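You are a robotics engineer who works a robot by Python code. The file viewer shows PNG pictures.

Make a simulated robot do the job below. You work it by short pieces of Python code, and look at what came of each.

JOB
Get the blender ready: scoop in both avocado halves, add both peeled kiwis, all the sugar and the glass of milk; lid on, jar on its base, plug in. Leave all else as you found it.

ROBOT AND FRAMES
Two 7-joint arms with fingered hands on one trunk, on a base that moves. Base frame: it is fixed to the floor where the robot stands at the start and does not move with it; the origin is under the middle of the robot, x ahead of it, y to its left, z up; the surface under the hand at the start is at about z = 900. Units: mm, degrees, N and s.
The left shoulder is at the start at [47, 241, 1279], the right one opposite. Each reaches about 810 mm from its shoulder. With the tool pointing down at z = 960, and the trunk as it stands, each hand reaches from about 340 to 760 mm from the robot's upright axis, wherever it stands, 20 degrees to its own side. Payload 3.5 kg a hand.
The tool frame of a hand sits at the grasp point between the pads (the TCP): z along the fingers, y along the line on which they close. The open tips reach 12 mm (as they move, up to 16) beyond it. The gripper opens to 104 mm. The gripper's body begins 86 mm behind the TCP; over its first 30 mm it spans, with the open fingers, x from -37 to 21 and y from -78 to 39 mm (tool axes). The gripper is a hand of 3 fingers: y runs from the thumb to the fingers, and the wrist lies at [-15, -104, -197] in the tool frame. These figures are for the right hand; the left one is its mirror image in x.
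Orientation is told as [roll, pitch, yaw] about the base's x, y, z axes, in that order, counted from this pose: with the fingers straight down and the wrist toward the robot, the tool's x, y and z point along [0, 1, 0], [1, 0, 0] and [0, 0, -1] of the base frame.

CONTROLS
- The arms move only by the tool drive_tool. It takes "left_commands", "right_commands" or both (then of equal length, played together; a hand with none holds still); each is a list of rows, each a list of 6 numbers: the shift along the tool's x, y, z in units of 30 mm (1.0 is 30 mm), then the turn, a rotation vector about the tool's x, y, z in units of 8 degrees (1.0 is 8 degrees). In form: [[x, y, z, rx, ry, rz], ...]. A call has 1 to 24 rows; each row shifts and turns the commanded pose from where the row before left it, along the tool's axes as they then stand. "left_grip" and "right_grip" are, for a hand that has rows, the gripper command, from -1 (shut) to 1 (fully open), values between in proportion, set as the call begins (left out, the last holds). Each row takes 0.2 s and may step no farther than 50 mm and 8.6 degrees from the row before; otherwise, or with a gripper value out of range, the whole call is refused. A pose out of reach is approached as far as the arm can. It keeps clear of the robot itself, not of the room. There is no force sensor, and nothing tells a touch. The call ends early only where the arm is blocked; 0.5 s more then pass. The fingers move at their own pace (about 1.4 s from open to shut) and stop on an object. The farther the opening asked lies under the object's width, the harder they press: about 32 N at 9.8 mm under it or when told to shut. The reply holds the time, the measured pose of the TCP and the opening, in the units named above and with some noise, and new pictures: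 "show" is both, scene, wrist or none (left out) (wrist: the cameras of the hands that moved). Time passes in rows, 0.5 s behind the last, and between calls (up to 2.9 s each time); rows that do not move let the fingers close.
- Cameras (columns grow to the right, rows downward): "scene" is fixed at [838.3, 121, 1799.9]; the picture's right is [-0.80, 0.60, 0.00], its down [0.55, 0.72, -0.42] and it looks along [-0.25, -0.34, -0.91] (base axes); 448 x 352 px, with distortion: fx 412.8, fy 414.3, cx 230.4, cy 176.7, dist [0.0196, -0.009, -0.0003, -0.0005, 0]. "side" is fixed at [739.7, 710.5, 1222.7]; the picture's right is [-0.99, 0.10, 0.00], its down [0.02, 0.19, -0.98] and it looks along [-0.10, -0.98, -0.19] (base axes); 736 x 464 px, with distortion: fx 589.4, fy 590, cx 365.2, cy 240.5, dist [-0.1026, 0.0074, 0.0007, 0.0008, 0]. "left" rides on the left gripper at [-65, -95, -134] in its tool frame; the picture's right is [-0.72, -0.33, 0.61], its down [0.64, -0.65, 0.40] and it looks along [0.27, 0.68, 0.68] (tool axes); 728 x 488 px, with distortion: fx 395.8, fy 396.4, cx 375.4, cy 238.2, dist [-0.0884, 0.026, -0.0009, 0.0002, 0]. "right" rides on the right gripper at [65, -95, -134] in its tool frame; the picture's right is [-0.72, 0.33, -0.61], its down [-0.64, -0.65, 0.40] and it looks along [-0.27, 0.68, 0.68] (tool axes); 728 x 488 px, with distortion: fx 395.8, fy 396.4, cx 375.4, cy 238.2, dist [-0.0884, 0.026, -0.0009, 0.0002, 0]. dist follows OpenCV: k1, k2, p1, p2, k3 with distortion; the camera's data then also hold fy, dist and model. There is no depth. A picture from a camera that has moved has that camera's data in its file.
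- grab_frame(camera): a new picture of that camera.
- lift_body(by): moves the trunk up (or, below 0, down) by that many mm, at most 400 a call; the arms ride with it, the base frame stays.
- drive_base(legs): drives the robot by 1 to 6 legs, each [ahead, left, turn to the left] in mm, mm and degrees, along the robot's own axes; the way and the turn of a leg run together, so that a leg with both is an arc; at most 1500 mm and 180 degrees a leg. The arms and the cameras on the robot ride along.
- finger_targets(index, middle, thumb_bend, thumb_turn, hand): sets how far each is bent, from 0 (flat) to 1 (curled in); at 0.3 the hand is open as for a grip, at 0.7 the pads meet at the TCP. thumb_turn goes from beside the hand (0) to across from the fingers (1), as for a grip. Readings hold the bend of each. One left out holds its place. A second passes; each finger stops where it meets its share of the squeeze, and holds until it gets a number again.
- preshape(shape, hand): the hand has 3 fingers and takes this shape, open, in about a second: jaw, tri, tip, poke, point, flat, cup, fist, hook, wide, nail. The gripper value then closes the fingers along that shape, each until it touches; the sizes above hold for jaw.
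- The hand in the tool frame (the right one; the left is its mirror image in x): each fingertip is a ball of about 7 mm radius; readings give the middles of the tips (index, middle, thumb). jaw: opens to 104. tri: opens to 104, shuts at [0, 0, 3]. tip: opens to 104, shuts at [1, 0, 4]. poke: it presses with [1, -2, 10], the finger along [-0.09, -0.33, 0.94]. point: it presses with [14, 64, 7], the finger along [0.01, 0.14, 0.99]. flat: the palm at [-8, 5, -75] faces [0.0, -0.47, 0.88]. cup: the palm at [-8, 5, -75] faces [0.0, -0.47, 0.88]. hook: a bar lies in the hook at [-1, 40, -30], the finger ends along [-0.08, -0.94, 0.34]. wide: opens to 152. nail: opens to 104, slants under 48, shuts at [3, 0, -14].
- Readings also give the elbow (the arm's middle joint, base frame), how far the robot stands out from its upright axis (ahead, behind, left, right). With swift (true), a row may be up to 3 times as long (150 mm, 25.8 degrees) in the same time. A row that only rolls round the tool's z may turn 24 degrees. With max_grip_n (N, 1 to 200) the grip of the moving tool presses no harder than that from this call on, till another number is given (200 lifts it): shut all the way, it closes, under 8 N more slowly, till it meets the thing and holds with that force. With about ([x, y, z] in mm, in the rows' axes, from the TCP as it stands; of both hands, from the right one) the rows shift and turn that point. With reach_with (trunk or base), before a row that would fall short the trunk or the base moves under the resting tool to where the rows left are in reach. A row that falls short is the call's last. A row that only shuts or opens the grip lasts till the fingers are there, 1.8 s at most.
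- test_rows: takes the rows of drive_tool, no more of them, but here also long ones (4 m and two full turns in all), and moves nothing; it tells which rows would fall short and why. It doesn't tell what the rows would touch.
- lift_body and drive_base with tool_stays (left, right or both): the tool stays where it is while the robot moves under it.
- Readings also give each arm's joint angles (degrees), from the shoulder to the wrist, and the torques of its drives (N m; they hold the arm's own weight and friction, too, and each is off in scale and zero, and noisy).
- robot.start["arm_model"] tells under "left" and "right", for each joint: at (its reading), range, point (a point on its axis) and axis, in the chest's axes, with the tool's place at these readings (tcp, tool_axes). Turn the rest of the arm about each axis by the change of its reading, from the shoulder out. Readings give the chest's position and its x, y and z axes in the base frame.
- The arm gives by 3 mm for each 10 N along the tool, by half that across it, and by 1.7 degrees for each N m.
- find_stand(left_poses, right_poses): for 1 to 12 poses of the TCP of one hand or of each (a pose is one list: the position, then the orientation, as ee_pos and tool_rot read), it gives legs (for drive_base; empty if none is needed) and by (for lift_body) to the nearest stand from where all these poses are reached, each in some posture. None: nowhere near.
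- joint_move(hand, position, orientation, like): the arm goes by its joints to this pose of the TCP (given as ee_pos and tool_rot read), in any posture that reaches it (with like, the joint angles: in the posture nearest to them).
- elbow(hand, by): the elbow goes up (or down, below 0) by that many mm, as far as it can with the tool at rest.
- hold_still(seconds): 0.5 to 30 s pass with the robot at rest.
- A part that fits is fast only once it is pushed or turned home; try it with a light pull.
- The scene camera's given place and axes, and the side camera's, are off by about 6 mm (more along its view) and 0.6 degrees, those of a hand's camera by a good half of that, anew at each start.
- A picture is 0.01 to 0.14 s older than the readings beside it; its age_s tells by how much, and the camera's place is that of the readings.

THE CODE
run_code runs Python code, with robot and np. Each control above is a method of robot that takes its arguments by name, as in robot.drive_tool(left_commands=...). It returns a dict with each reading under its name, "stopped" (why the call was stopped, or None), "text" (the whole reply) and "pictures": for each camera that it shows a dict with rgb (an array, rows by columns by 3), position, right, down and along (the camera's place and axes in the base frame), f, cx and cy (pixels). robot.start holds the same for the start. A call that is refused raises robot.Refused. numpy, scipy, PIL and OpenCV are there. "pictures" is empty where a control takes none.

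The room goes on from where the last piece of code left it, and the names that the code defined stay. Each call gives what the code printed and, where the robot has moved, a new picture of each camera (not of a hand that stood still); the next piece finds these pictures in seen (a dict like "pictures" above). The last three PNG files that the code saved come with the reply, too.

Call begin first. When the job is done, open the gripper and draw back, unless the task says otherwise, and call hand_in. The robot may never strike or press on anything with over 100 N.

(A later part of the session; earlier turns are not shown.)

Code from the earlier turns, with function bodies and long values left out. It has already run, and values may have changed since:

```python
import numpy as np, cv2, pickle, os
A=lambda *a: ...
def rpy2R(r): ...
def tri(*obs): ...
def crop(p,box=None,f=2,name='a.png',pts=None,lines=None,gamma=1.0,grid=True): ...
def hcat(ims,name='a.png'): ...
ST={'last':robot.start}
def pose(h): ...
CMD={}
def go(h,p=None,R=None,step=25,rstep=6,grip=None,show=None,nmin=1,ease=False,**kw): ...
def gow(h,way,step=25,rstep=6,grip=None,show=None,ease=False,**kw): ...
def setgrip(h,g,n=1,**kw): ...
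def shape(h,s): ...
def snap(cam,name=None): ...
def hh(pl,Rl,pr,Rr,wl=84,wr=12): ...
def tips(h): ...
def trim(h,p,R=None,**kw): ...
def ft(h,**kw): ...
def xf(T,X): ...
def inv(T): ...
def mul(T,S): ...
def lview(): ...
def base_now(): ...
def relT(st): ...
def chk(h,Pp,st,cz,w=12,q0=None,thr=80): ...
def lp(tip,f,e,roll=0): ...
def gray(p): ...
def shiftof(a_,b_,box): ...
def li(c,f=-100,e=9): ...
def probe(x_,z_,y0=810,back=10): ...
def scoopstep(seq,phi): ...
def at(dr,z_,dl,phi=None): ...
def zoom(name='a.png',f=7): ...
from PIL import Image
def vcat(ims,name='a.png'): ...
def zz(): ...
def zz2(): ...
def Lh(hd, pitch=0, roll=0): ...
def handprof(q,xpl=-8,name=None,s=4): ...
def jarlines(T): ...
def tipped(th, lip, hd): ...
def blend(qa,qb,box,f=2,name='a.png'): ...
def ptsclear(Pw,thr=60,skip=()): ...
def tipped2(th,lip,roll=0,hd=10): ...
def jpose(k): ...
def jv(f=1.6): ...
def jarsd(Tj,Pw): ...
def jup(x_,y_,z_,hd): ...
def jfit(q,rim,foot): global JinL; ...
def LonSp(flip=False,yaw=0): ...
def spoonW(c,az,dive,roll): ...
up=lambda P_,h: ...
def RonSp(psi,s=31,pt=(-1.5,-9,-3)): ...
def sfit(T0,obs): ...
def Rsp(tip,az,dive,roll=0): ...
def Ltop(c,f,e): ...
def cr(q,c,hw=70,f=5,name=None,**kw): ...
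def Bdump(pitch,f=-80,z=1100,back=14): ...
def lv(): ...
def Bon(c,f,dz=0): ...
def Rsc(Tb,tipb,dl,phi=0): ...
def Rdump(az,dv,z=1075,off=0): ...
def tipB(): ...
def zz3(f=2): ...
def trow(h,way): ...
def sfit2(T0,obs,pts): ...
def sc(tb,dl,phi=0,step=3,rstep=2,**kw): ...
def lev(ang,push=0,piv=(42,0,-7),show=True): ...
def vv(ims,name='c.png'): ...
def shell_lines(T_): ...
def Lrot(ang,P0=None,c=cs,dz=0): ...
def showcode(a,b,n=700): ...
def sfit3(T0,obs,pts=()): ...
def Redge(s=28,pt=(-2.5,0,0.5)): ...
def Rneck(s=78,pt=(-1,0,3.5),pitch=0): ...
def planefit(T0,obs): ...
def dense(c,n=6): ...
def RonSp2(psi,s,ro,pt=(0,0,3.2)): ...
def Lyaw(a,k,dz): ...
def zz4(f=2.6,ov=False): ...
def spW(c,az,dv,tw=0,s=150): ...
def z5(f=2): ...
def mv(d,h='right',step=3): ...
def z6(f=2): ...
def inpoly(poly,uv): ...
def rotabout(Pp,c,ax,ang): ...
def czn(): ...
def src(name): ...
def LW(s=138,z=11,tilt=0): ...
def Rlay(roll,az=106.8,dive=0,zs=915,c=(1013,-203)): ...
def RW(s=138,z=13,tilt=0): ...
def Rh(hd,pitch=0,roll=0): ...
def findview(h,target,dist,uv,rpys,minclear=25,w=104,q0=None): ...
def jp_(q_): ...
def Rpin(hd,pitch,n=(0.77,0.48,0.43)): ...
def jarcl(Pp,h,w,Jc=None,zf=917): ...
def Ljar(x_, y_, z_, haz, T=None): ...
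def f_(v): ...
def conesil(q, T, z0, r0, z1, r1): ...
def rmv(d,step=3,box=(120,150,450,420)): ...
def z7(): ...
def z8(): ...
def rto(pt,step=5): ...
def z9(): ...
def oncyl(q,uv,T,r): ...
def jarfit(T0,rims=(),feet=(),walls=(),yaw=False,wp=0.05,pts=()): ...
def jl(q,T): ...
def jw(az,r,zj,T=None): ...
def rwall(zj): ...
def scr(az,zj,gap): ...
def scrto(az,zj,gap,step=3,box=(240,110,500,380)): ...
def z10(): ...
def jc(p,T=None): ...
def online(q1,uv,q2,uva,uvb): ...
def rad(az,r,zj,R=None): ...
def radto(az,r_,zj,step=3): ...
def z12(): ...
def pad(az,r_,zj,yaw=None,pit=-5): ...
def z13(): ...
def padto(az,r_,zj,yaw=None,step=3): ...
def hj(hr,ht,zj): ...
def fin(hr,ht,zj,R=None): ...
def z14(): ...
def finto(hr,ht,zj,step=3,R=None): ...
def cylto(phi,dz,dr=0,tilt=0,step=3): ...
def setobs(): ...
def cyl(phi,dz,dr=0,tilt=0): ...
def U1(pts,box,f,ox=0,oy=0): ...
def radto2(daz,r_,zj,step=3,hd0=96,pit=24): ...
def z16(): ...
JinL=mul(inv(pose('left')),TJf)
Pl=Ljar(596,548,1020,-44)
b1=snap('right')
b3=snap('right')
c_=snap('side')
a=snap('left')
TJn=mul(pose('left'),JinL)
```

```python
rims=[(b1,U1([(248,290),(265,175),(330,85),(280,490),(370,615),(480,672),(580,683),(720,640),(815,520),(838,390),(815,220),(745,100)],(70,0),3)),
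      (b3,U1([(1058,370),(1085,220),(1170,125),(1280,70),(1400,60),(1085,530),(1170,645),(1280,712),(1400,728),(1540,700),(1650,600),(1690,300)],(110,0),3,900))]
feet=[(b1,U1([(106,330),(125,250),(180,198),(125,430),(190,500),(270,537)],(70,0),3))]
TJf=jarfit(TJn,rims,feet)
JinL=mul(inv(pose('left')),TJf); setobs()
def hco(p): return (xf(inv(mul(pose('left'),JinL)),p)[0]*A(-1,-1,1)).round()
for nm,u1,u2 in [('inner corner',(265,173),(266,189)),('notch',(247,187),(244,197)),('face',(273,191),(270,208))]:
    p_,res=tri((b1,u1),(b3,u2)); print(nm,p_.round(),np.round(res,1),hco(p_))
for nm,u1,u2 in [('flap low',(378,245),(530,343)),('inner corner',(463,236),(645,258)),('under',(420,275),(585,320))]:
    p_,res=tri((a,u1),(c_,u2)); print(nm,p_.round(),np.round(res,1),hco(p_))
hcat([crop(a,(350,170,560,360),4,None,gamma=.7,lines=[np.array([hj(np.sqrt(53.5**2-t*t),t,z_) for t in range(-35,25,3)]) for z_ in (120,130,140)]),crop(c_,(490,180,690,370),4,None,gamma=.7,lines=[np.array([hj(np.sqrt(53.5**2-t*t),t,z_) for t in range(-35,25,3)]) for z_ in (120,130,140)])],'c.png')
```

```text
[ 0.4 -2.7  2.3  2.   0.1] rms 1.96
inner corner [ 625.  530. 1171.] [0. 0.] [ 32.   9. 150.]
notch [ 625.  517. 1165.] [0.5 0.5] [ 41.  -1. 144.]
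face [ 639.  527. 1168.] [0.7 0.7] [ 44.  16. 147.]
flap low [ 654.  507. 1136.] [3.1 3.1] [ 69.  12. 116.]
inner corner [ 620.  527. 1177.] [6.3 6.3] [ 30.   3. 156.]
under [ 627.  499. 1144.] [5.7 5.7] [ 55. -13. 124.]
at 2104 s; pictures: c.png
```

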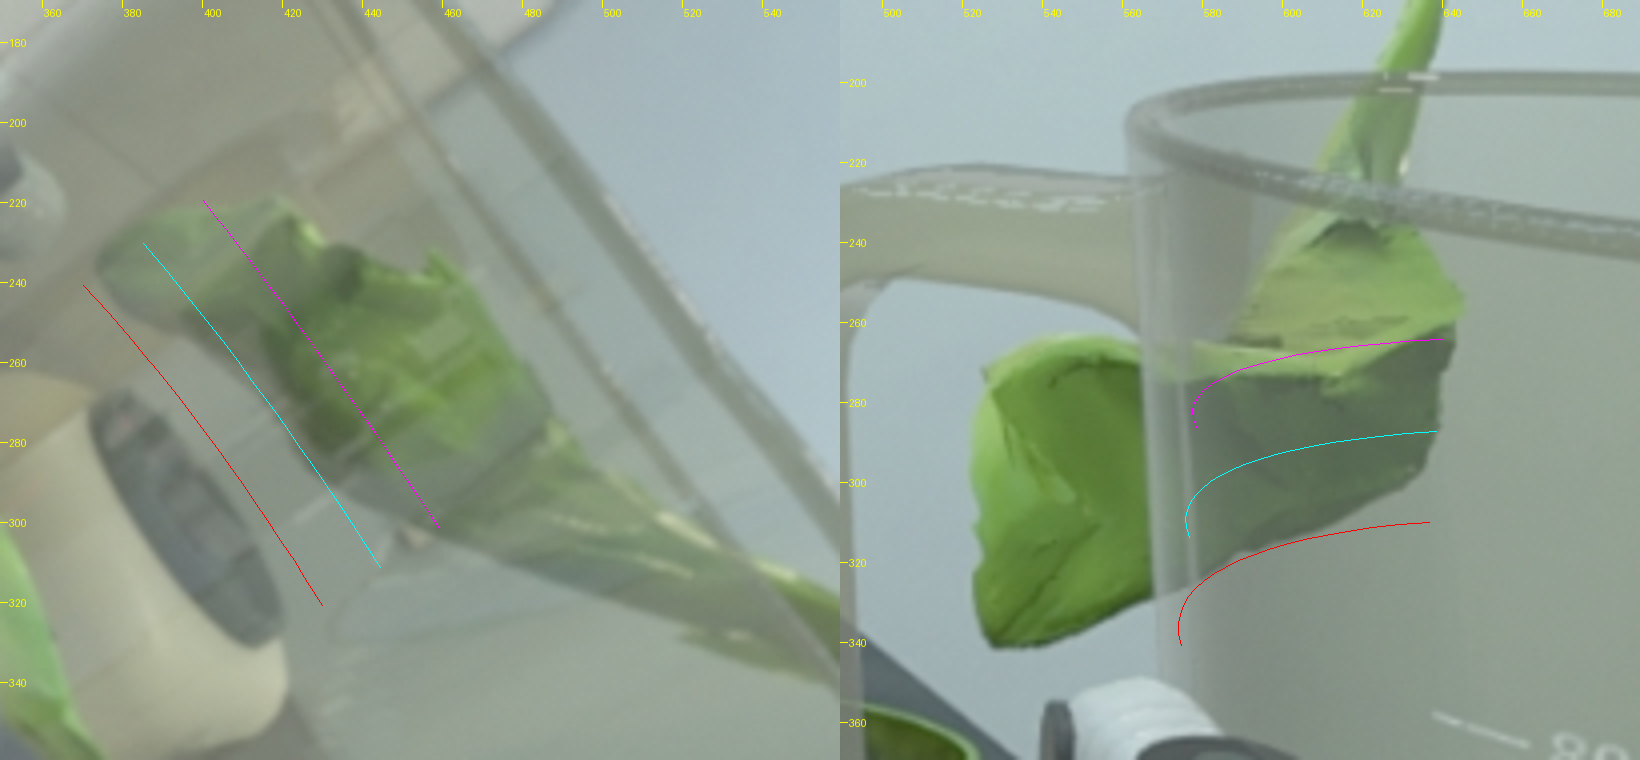

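```python
gow('right',[(A(635,490,1290),rpy2R([0,20,110]))],step=15)
setgrip('right',0.85,2)
for i in range(3): r=ft('right',thumb_bend=0.1,thumb_turn=0.0)
print(r['right_fingertips'],r['right_bend'])
T0_=mul(pose('left'),JinL); e=-T0_[1][:,0]; HZ=np.degrees(np.arctan2(e[1],e[0])); print(HZ,T0_[1][:,2])
MT=(A(r['right_fingertips'][0])+A(r['right_fingertips'][1]))/2
Rf=rpy2R([0,20,HZ+177])
p_,R_=fin(17,-3,205); print(p_,chk('right',(p_,R_),base_now(),czn(),w=104,thr=-100),chk('right',fin(44,-3,114),base_now(),czn(),w=104,thr=-100), hh(*CMD['left'],*fin(17,-3,120),100,60))
gow('right',[(p_+A(0,0,30),R_),(p_,R_)],step=10); trim('right',p_); offR=CMD['right'][0]-p_
def z17():
    a=crop(snap('left'),(300,80,620,380),1.9,None,gamma=.7); b=crop(snap('side'),(470,90,736,390),1.9,None,gamma=.8); c_=crop(snap('right'),(250,120,550,420),1.9,None,gamma=.7)
    im=Image.new('RGB',(a.width+b.width+c_.width,a.height)); im.paste(a,(0,0)); im.paste(b,(a.width,0)); im.paste(c_,(a.width+b.width,0)); return im
def hookto(hr,ht,zj,step=3,R=None):
    p,R=fin(hr,ht,zj,R); go('right',p+offR,R,step=step,rstep=3); r=ST['last']
    print('   R',r['right_joint torques'],'L',r['left_joint torques'],'tips',hco(tips('right')[0]),hco(tips('right')[1]),r['right_bend'])
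    return z17()
vv([z17(),hookto(17,-3,160,5)])
```

```text
right at [ 637.9  486.4 1285.5] [  0.1  19.9 110.1] w 40.2 err [ 2.9 -3.6 -4.5] [0.06 0.12 0.07]
right at [ 637.9  486.4 1285.9] [  0.2  19.9 110.1] w 36.8 err [ 2.9 -3.6 -4.1] [0.03 0.21 0.03]
[[8.3, 28.7, -17.9], [-9.4, 31.5, -11.5], [108.3, -43.4, -88.2]] [0.66, 0.58, 0.08, 0.01]
-43.566528291629865 [-0.   -0.04  1.  ]
[ 628.22  504.74 1222.74] ([99, 13, -67, 49, 95, -107, -72], 0.0, {}) ([90, 17, -69, 52, 92, -100, -77], 0.1, {}) (17, 'hand8', 'hand8')
right at [ 630.7  500.3 1217.4] [  0.2  19.9 133.3] w 126.2 err [ 2.48 -4.44 -5.34] [-0.06  0.21 -0.2 ]
right at [ 628.1  504.9 1222.4] [  0.2  19.9 133.3] w 126.2 err [ 2.36 -4.28 -5.68] [-0.06  0.21 -0.2 ]
right at [ 627.6  507.1 1177.7] [  0.2  19.9 133.3] w 126.3 err [ 1.92 -3.97 -5.41] [-0.06  0.21 -0.2 ]
   R [16.08, -0.48, 3.7, 0.67, 0.28, 0.12, -0.07] L [18.73, -1.95, 6.35, 2.08, 1.85, 0.95, 0.05] tips [ 16. -12. 163.] [ 16.   6. 156.] [0.66, 0.58, 0.08, 0.01]
at 2114 s; pictures: scene, right, side, c.png
```

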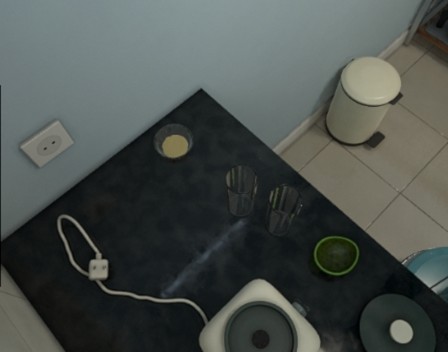

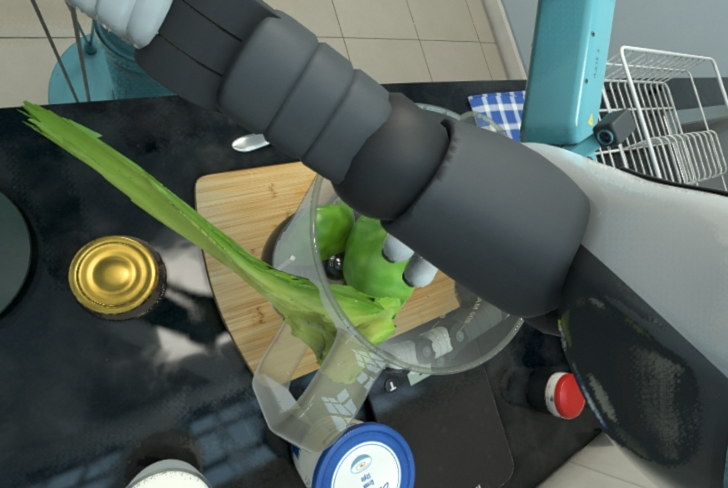

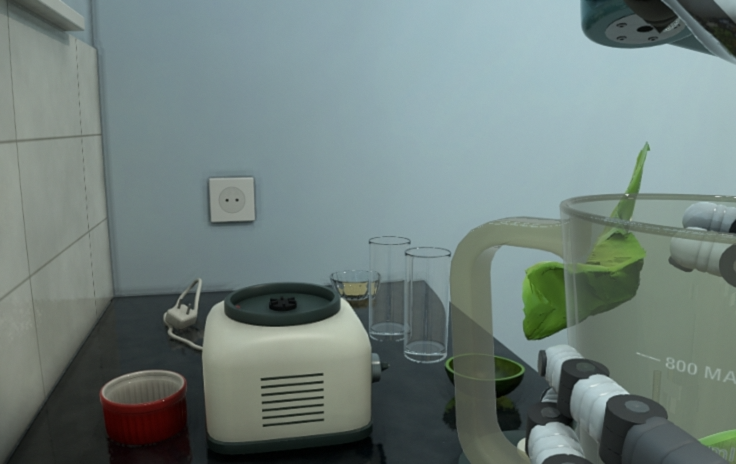

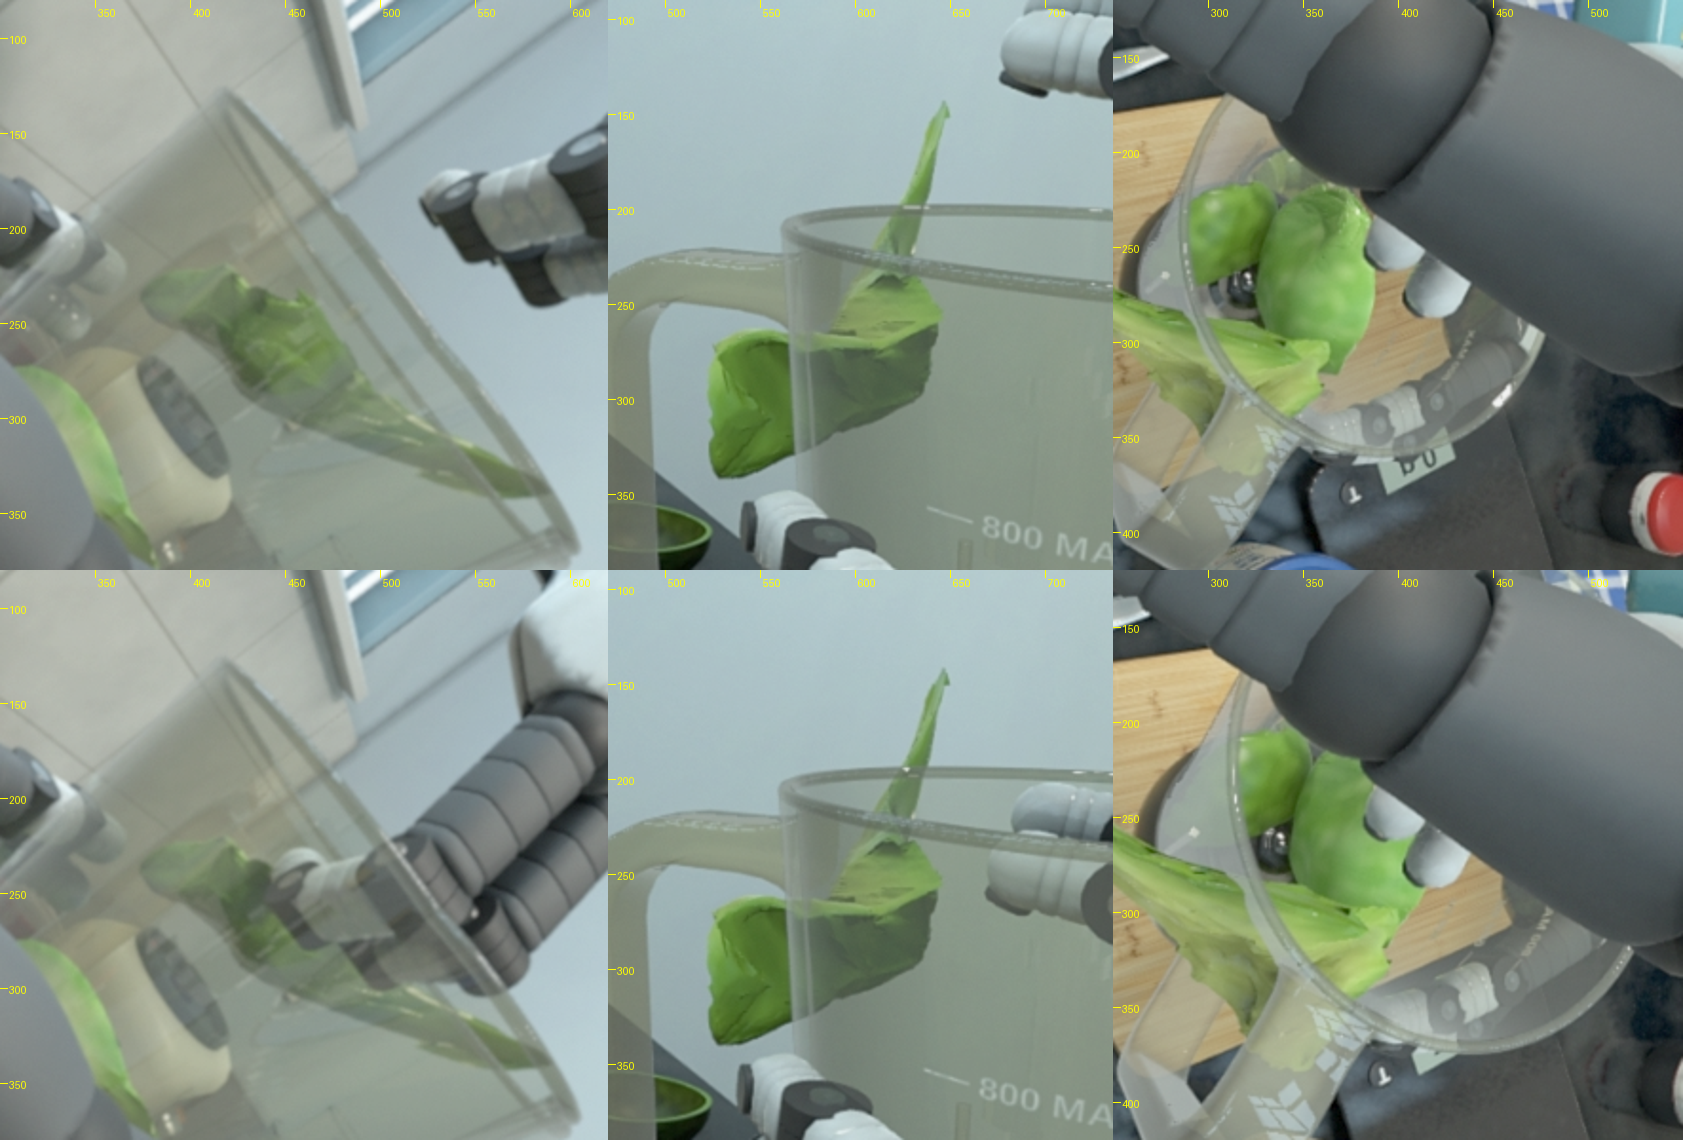

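```python
vv([hookto(20,-3,130,5),hookto(32,-3,119,4),hookto(44,-3,116,3)])
```

```text
right at [ 629.6  507.2 1149.3] [  0.2  19.9 133.3] w 126.3 err [ 1.45 -2.7  -4.32] [-0.06  0.21 -0.2 ]
   R [16.19, 0.47, 3.57, 1.34, 0.27, 0.07, 0.07] L [19.0, -1.9, 6.51, 2.69, 1.95, 0.89, 0.07] tips [ 19. -10. 136.] [ 19.   8. 128.] [0.66, 0.58, 0.08, 0.01]
right at [ 637.3  497.7 1136.8] [  0.2  19.8 133.3] w 126.3 err [ 2.02 -4.07 -4.34] [ 0.02  0.27 -0.2 ]
   R [15.59, 0.56, 3.47, 1.14, 0.27, 0.08, 0.09] L [19.09, -1.61, 6.34, 2.11, 1.96, 0.97, 0.1] tips [ 31. -12. 124.] [ 32.   6. 116.] [0.66, 0.58, 0.08, 0.01]
right at [ 646.   490.1 1133.6] [  0.2  19.8 133.3] w 126.3 err [ 2.02 -3.52 -4.25] [ 0.02  0.27 -0.2 ]
   R [15.83, 0.7, 3.72, 0.83, 0.32, 0.05, 0.04] L [19.07, -1.61, 6.47, 2.27, 1.95, 0.95, 0.06] tips [ 43. -11. 121.] [ 43.   6. 113.] [0.66, 0.58, 0.08, 0.01]
at 2118 s; pictures: scene, right, side, c.png
```

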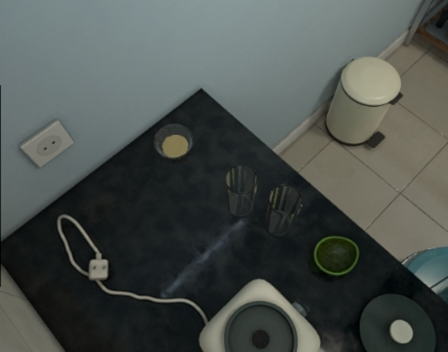

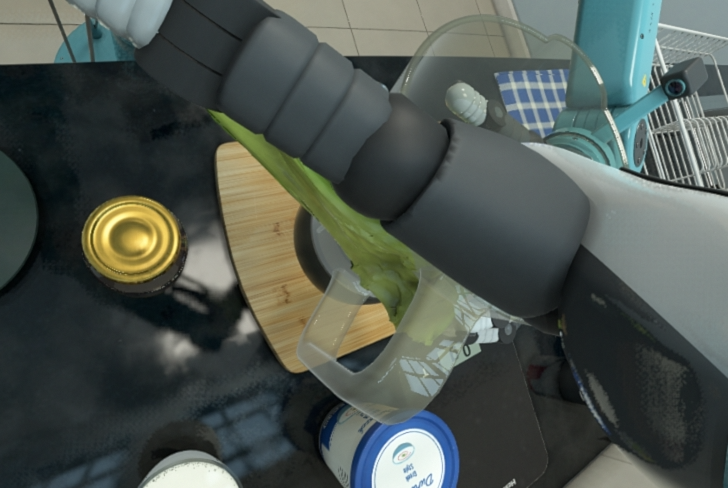

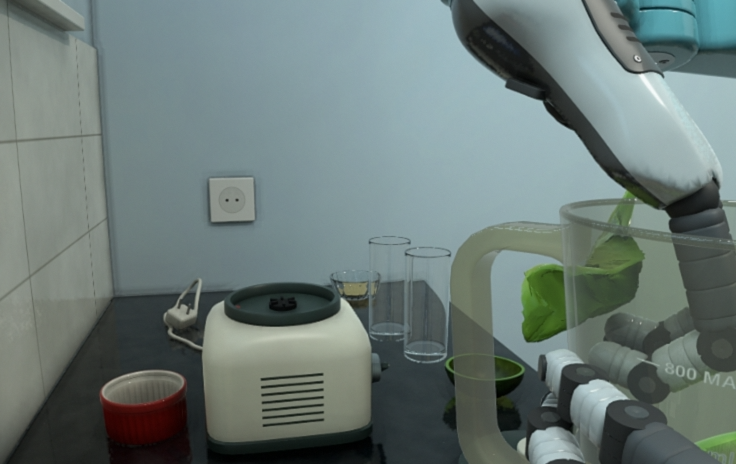

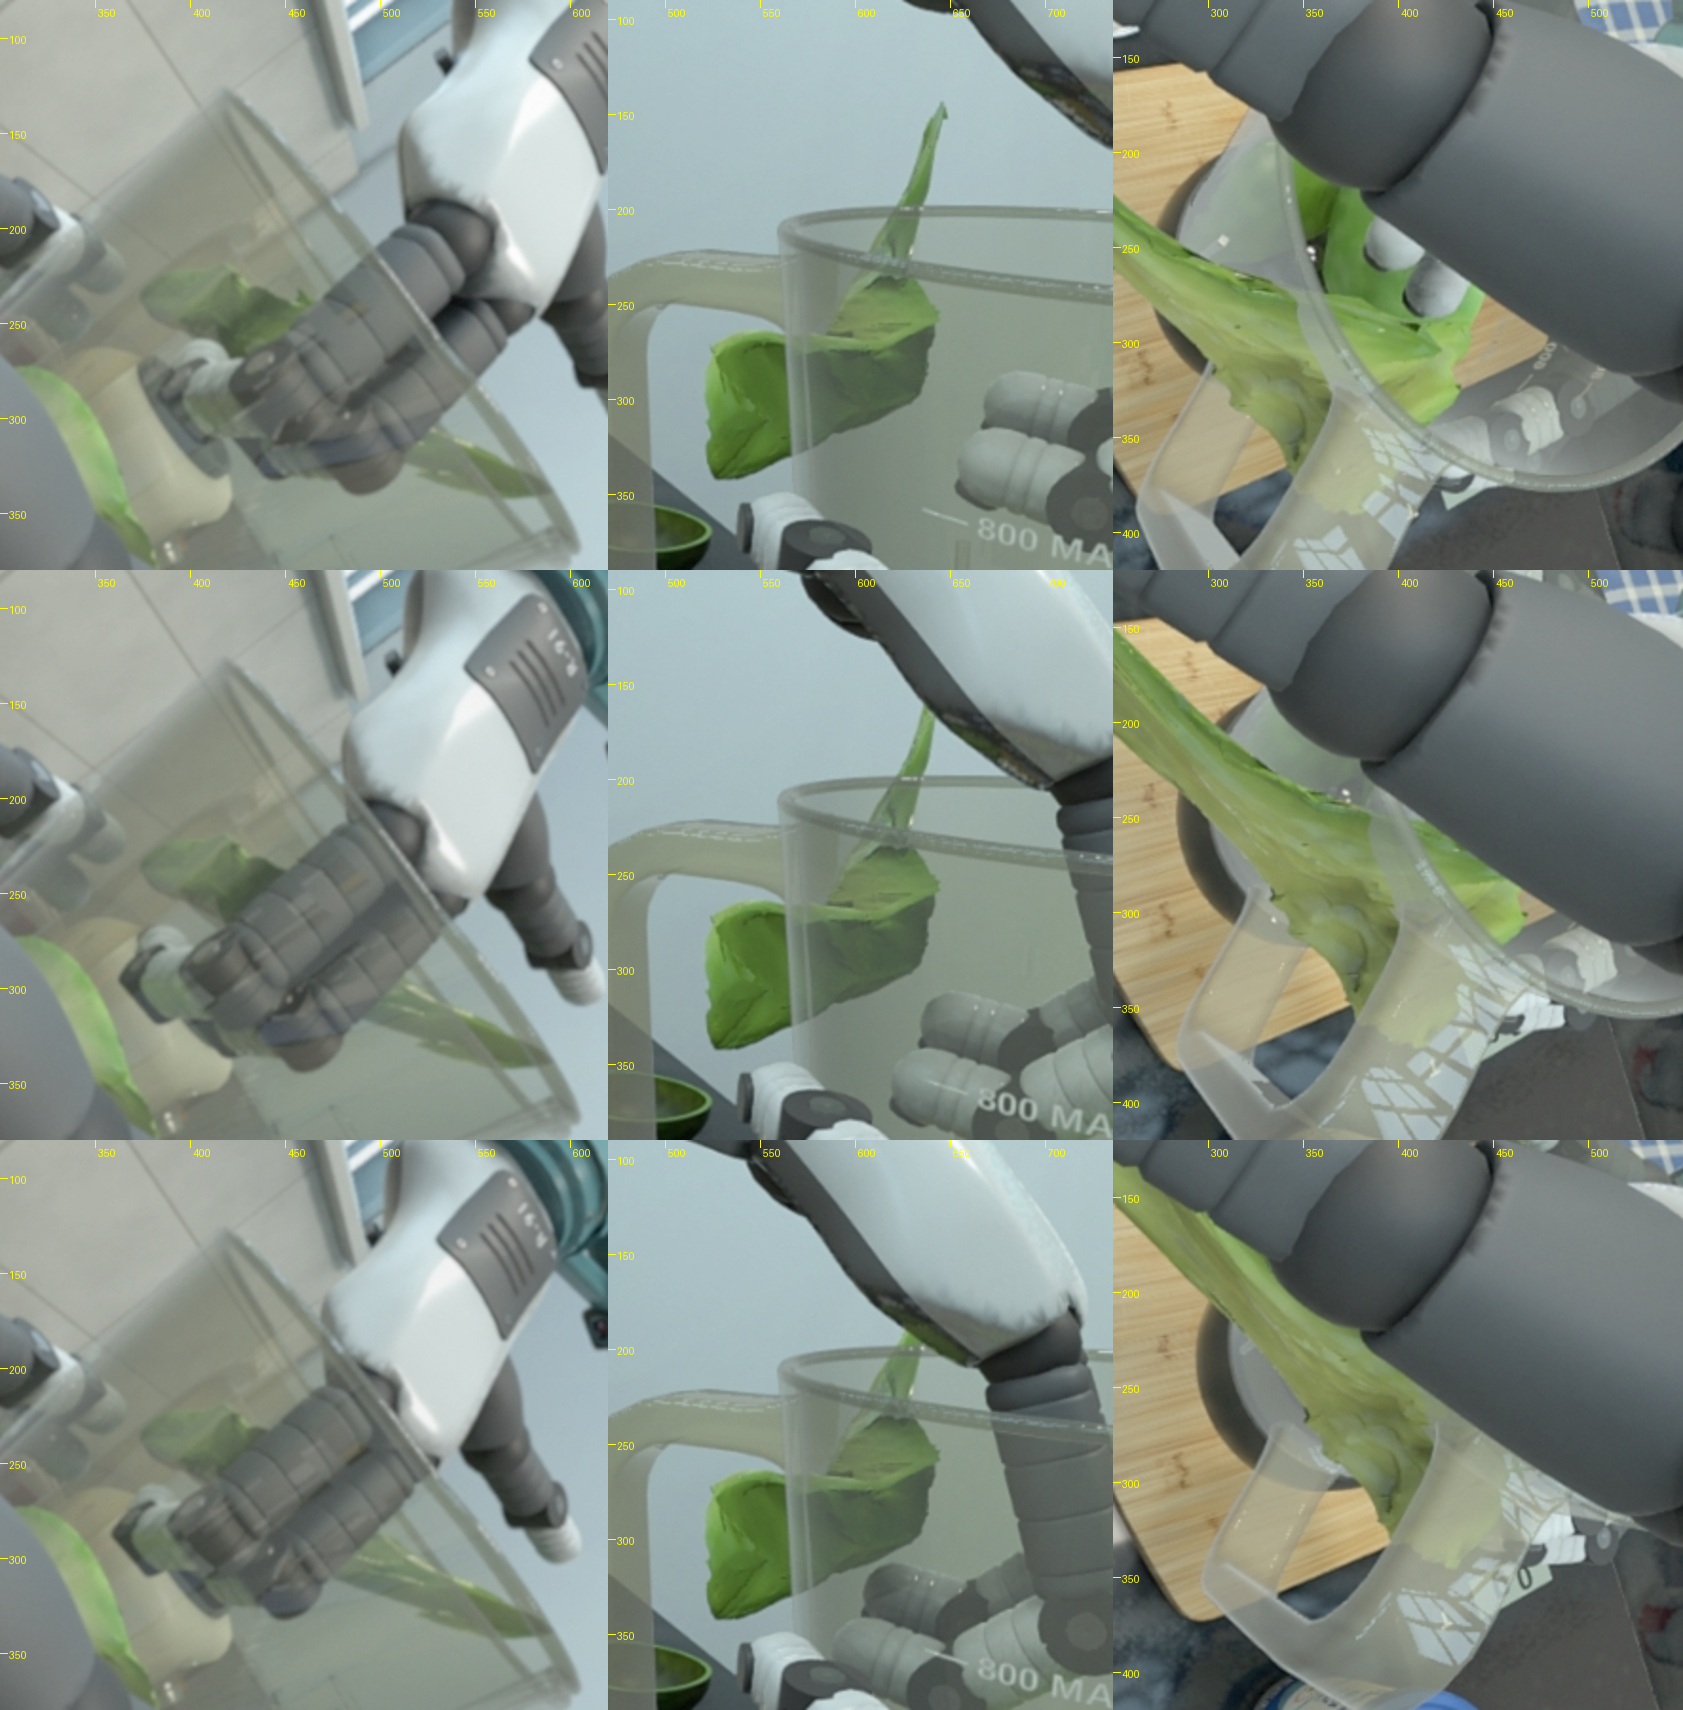

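```python
vv([hookto(rwall(z_)-8.5,-3,z_,3) for z_ in (126,137,148)])
```

```text
right at [ 647.4  487.4 1142.5] [  0.2  19.8 133.3] w 127.3 err [ 0.76 -3.16 -5.25] [ 0.02  0.27 -0.2 ]
   R [17.39, 1.48, 3.54, 0.54, -0.15, -0.22, -0.07] L [17.96, -1.46, 5.95, 1.9, 1.57, 1.14, -0.01] tips [ 43. -13. 129.] [ 45.   4. 122.] [0.64, 0.58, 0.08, 0.01]
right at [ 650.5  486.3 1151.8] [  0.4  20.  133.5] w 128.4 err [ 0.79 -3.44 -7.38] [-0.26  0.27 -0.07]
   R [19.08, 1.98, 3.74, 0.0, -0.44, -0.16, 0.01] L [16.15, 0.22, 4.56, 1.58, 0.82, 1.2, -0.12] tips [ 43. -12. 133.] [ 44.   6. 127.] [0.61, 0.56, 0.08, 0.01]
right at [ 650.9  485.4 1164. ] [  0.2  20.2 133.3] w 129.1 err [ 0.53 -3.17 -9.63] [-0.27 -0.   -0.2 ]
   R [21.83, 2.9, 4.91, 0.37, -0.09, -0.35, -0.01] L [13.88, 0.94, 2.8, 0.63, -0.12, 0.68, -0.2] tips [ 43. -12. 143.] [ 43.   6. 137.] [0.6, 0.55, 0.08, 0.01]
at 2122 s; pictures: scene, right, left, side, c.png
```

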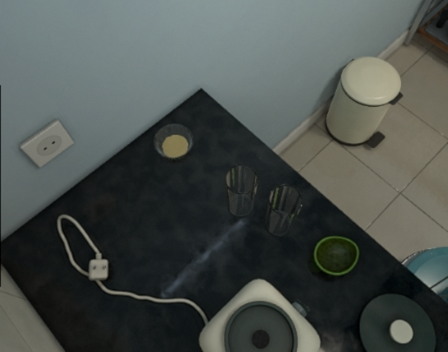

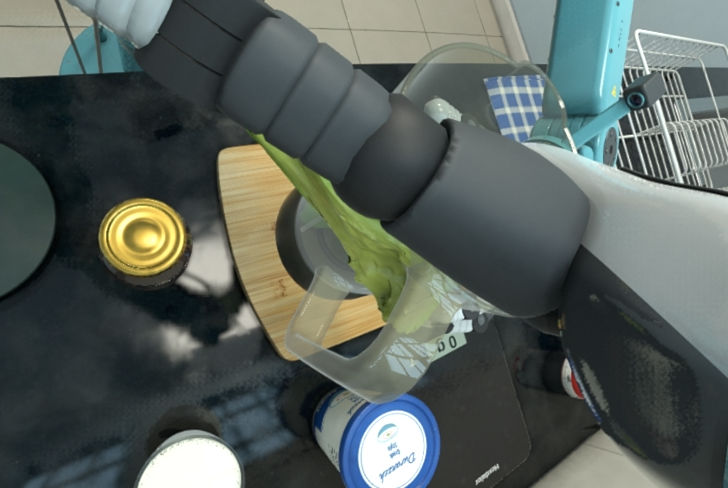

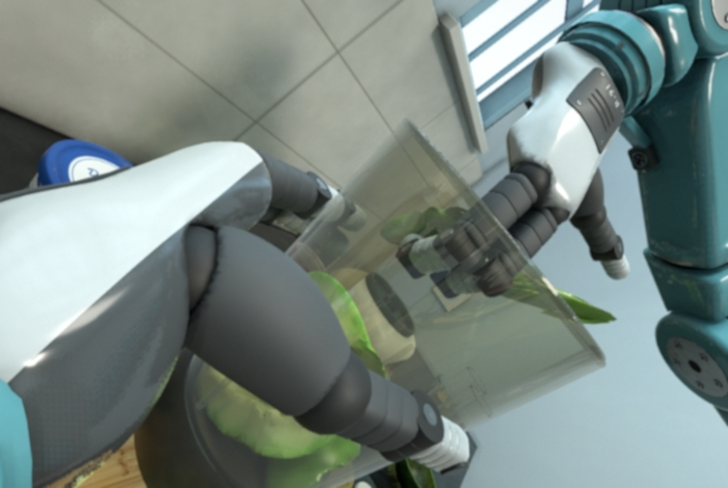

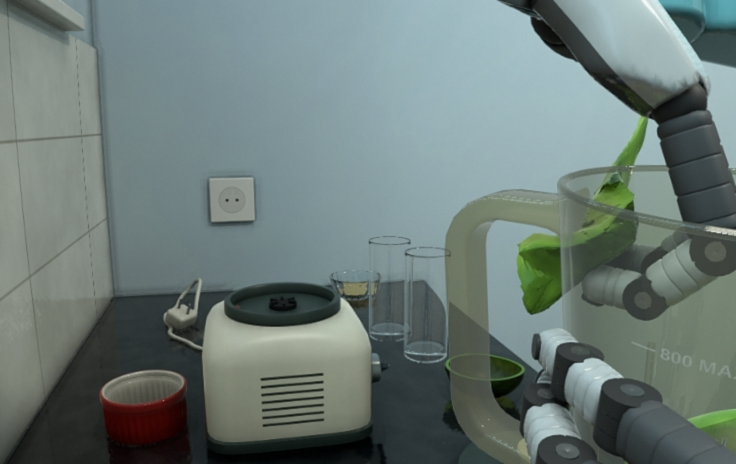

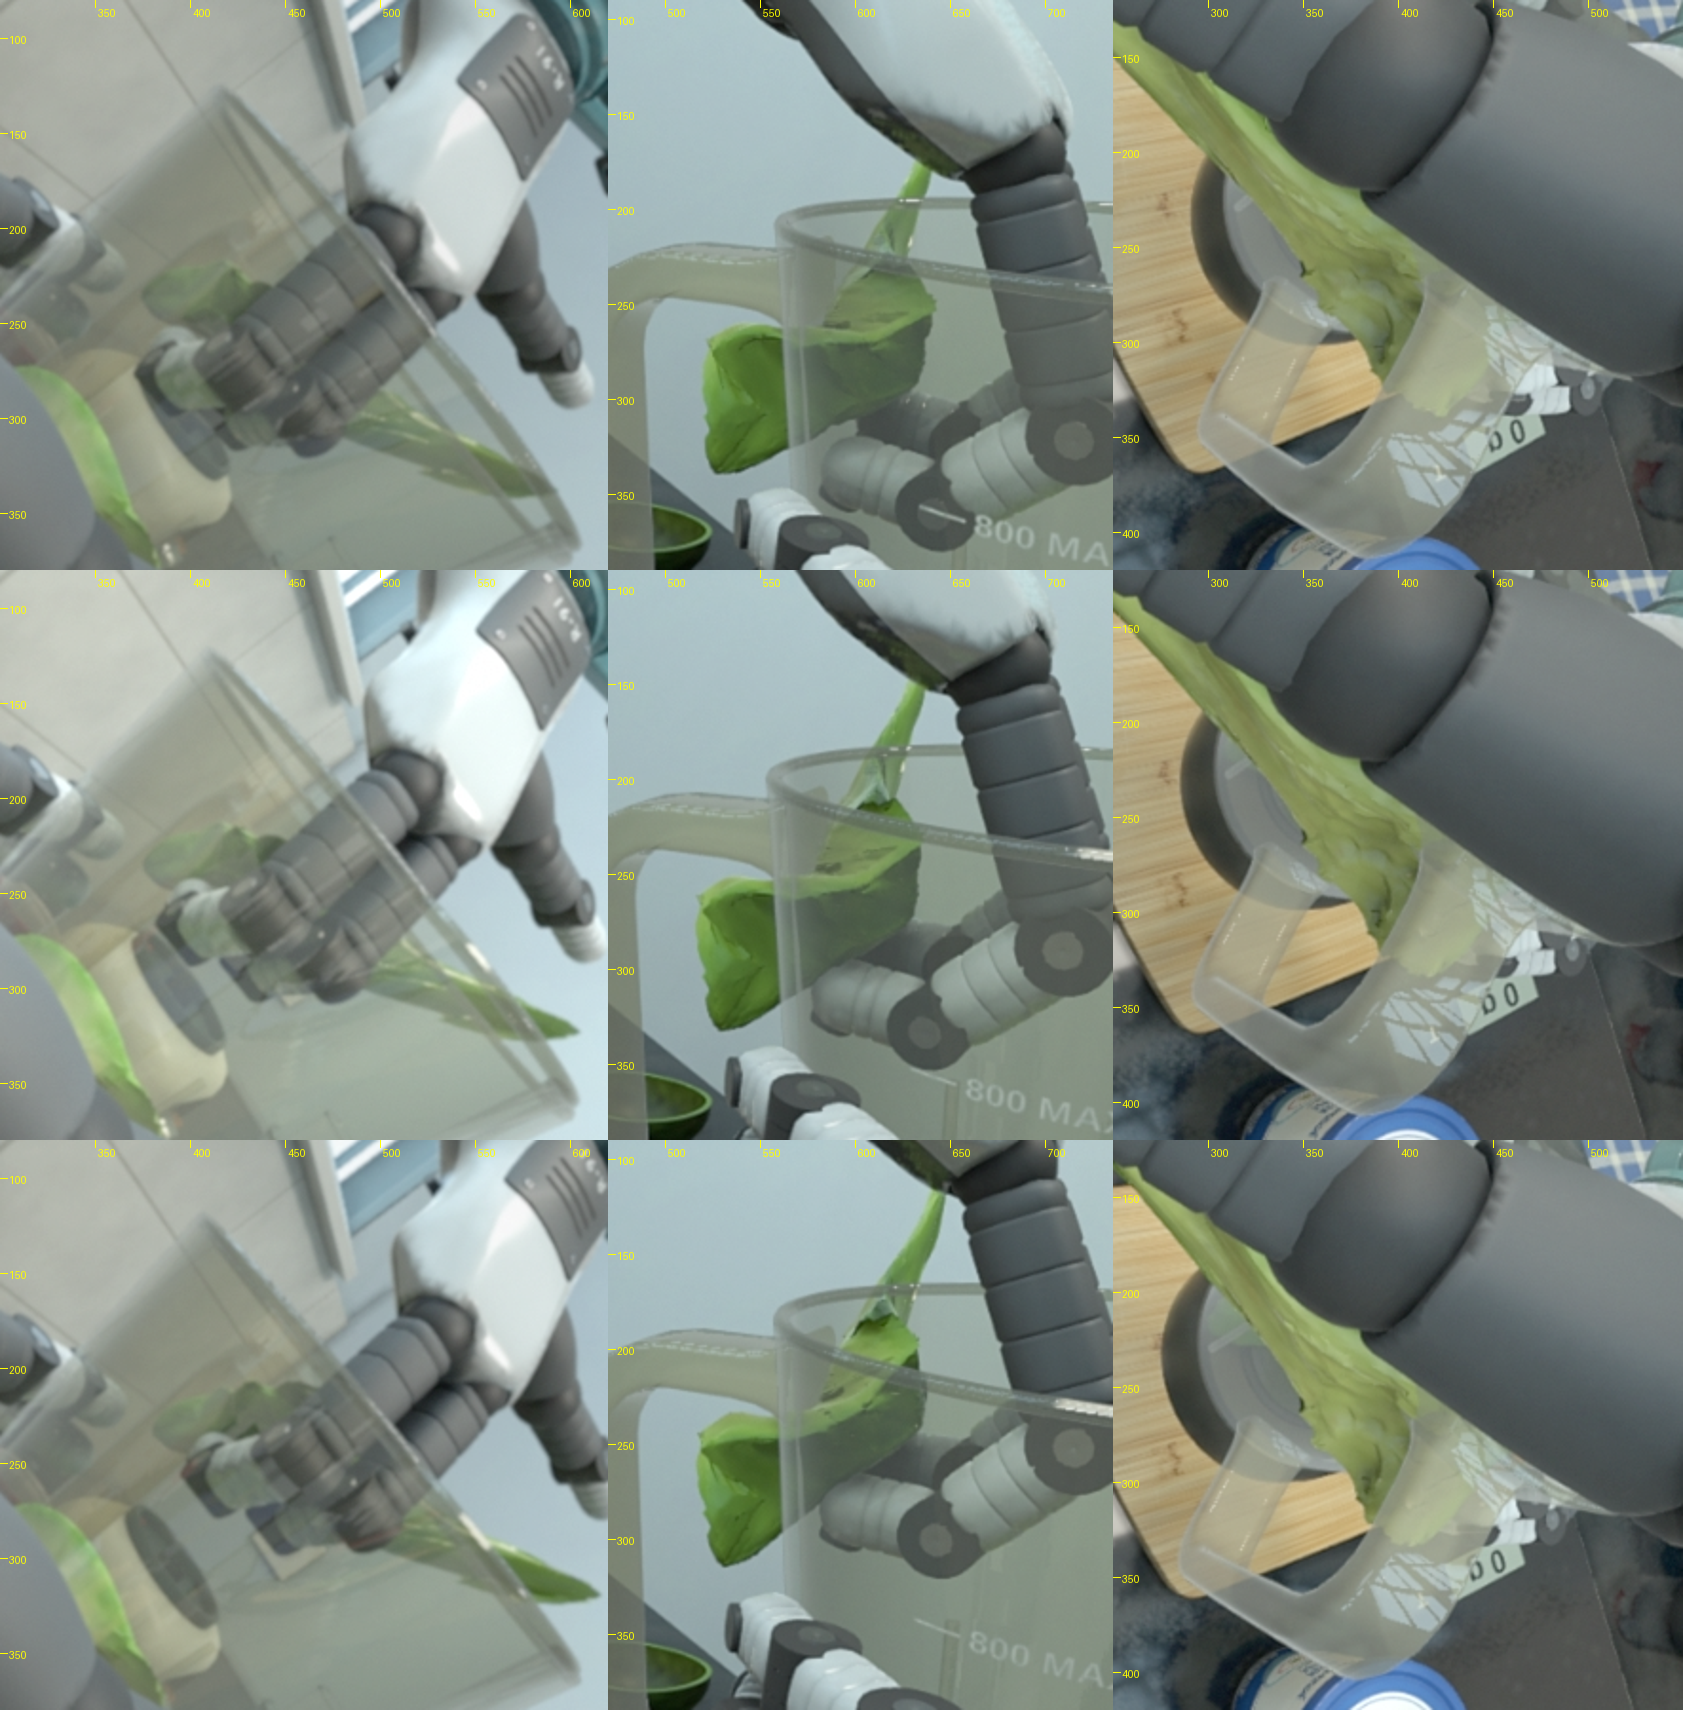

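```python
vv([hookto(rwall(z_-8)-8,-3,z_,3) for z_ in (158,168)])
```

```text
right at [ 651.9  484.  1175.9] [  0.3  20.3 133.5] w 130.3 err [ 0.36 -2.96 -9.4 ] [-0.41 -0.   -0.04]
   R [23.85, 4.72, 5.56, -0.11, -0.54, -0.49, 0.0] L [11.16, 2.54, 0.95, -0.4, -1.0, 0.63, -0.37] tips [ 43. -11. 149.] [ 44.   7. 142.] [0.57, 0.53, 0.08, 0.01]
right at [ 651.3  483.2 1187.1] [  0.4  20.6 133.5] w 131.7 err [ -0.29  -2.35 -12.75] [-0.69 -0.14 -0.07]
   R [26.34, 6.18, 5.72, -0.86, -0.76, -0.69, -0.08] L [9.31, 4.61, -0.53, -1.51, -1.88, 0.59, -0.47] tips [ 40. -10. 159.] [ 41.   8. 152.] [0.55, 0.5, 0.08, 0.01]
at 2128 s; pictures: scene, right, left, side, c.png
```

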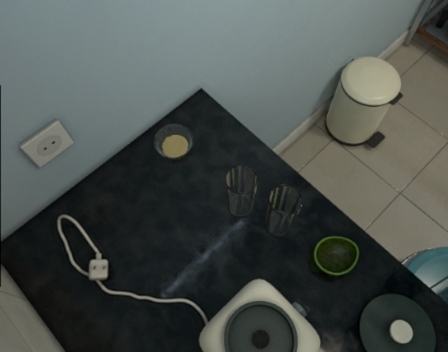

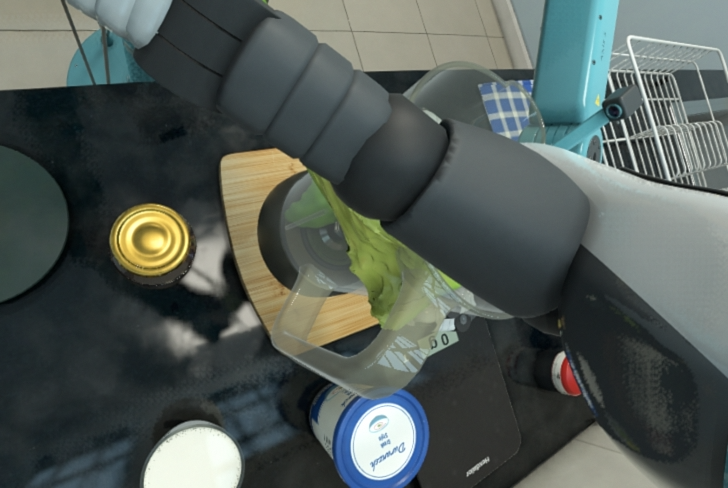

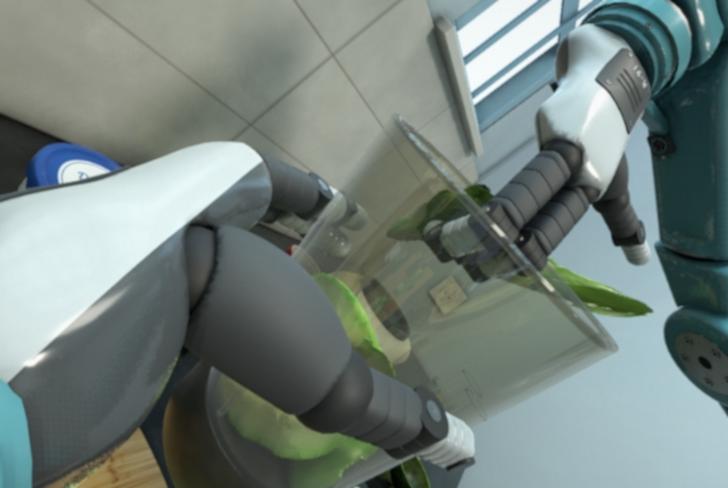

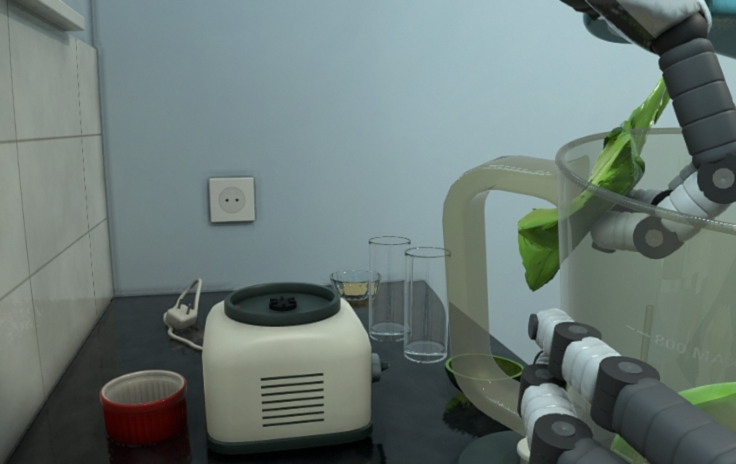

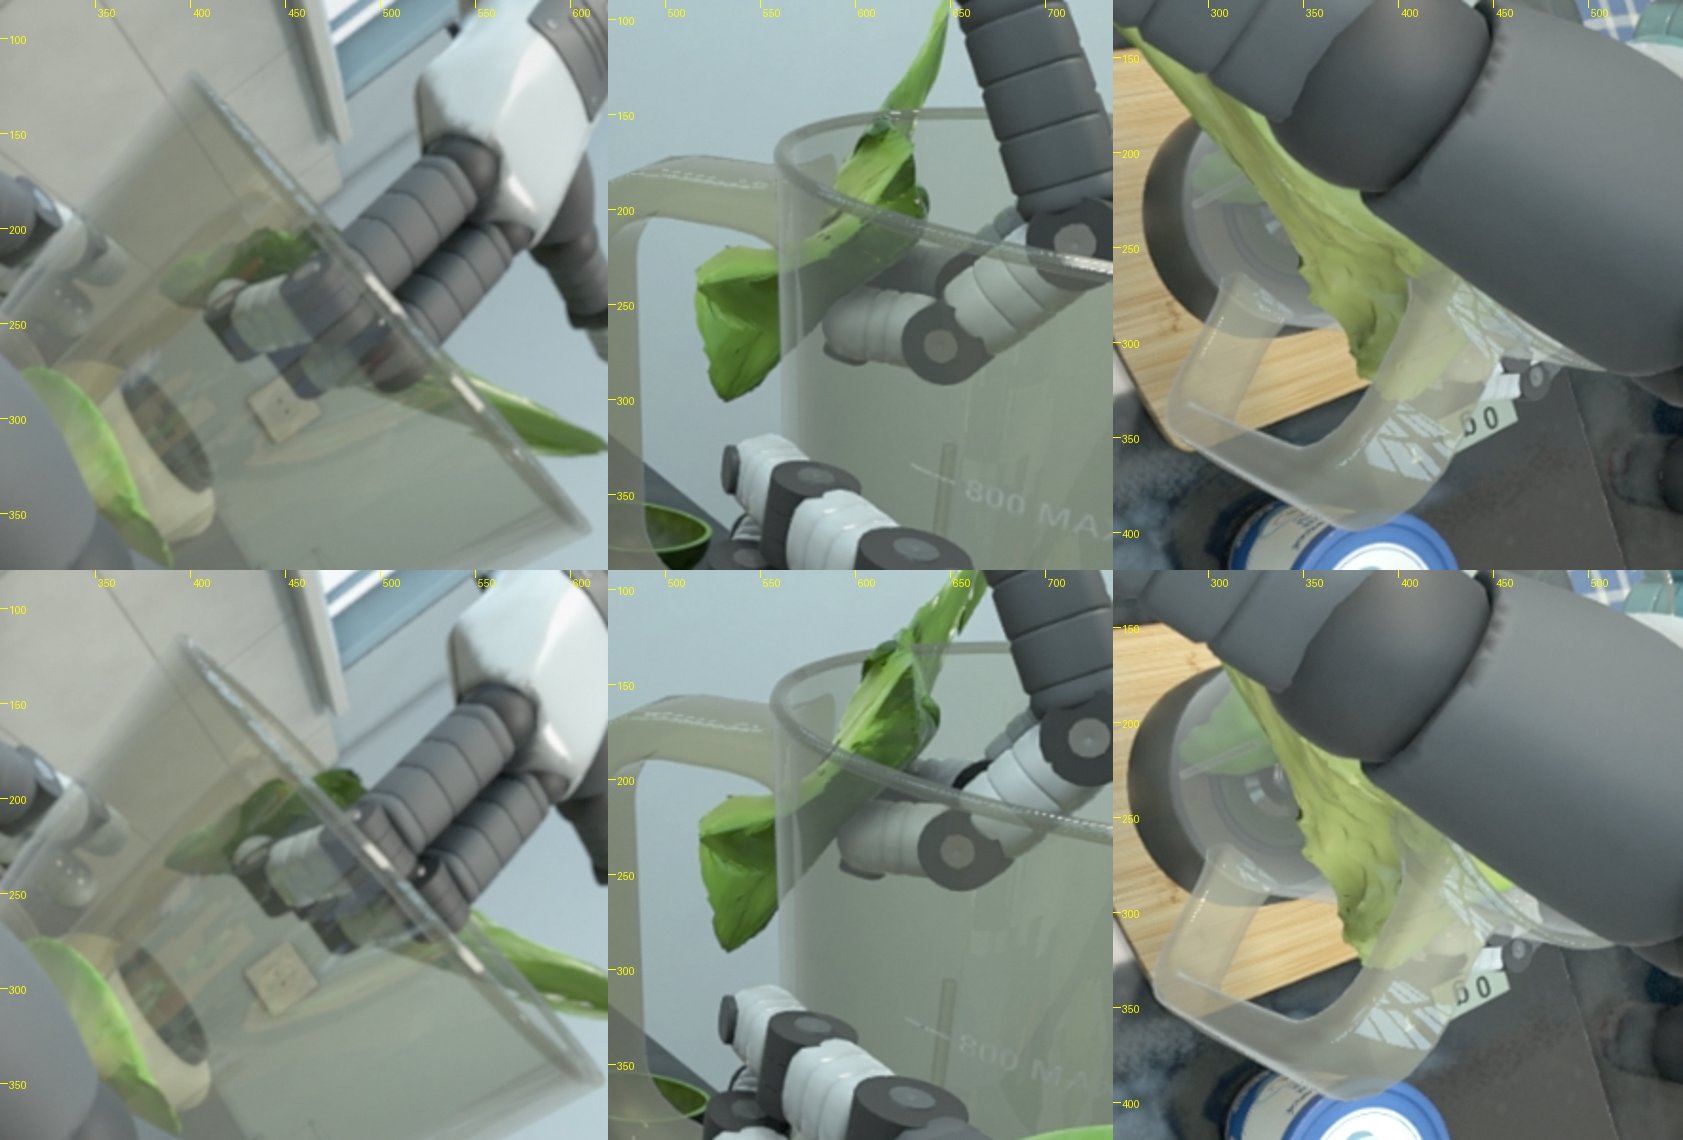

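```python
def z17():
    a=crop(snap('left'),(340,60,660,360),1.9,None,gamma=.7); b=crop(snap('side'),(470,30,736,330),1.9,None,gamma=.8); c_=crop(snap('right'),(250,120,550,420),1.9,None,gamma=.7)
    im=Image.new('RGB',(a.width+b.width+c_.width,a.height)); im.paste(a,(0,0)); im.paste(b,(a.width,0)); im.paste(c_,(a.width+b.width,0)); return im
def relto(d,step=3):
    p,R=CMD['right']; go('right',p+A(d),R,step=step); r=ST['last']
    print('   R',r['right_joint torques'],'L',r['left_joint torques'],'Lpose',pose('left')[0],r['left_gripper_width'],r['right_bend'])
    return z17()
eo=A(np.cos(np.radians(HZ-8)),np.sin(np.radians(HZ-8)),0)
vv([relto(eo*8+A(0,0,4)),relto(eo*4+A(0,0,10))])
```

```text
right at [ 656.1  478.  1192.2] [  0.4  20.7 133.7] w 131.8 err [ -0.46  -1.29 -11.65] [-0.77 -0.21  0.13]
   R [26.01, 7.19, 4.83, -1.74, -1.63, -0.58, -0.15] L [9.06, 5.85, -0.56, -1.19, -1.68, 1.2, -0.44] Lpose [ 600.3  551.3 1144.6] 96.6 [0.54, 0.48, 0.08, 0.01]
right at [ 658.2  476.  1202.8] [  0.6  20.8 133.8] w 132.7 err [ -0.85  -0.15 -11.05] [-0.97 -0.14  0.16]
   R [28.44, 8.68, 4.87, -2.0, -2.11, -0.88, -0.16] L [7.32, 7.02, -2.17, -2.43, -2.44, 1.19, -0.56] Lpose [ 600.5  549.3 1146.7] 97.9 [0.53, 0.46, 0.07, 0.01]
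at 2130 s; pictures: scene, right, side, c.png
```

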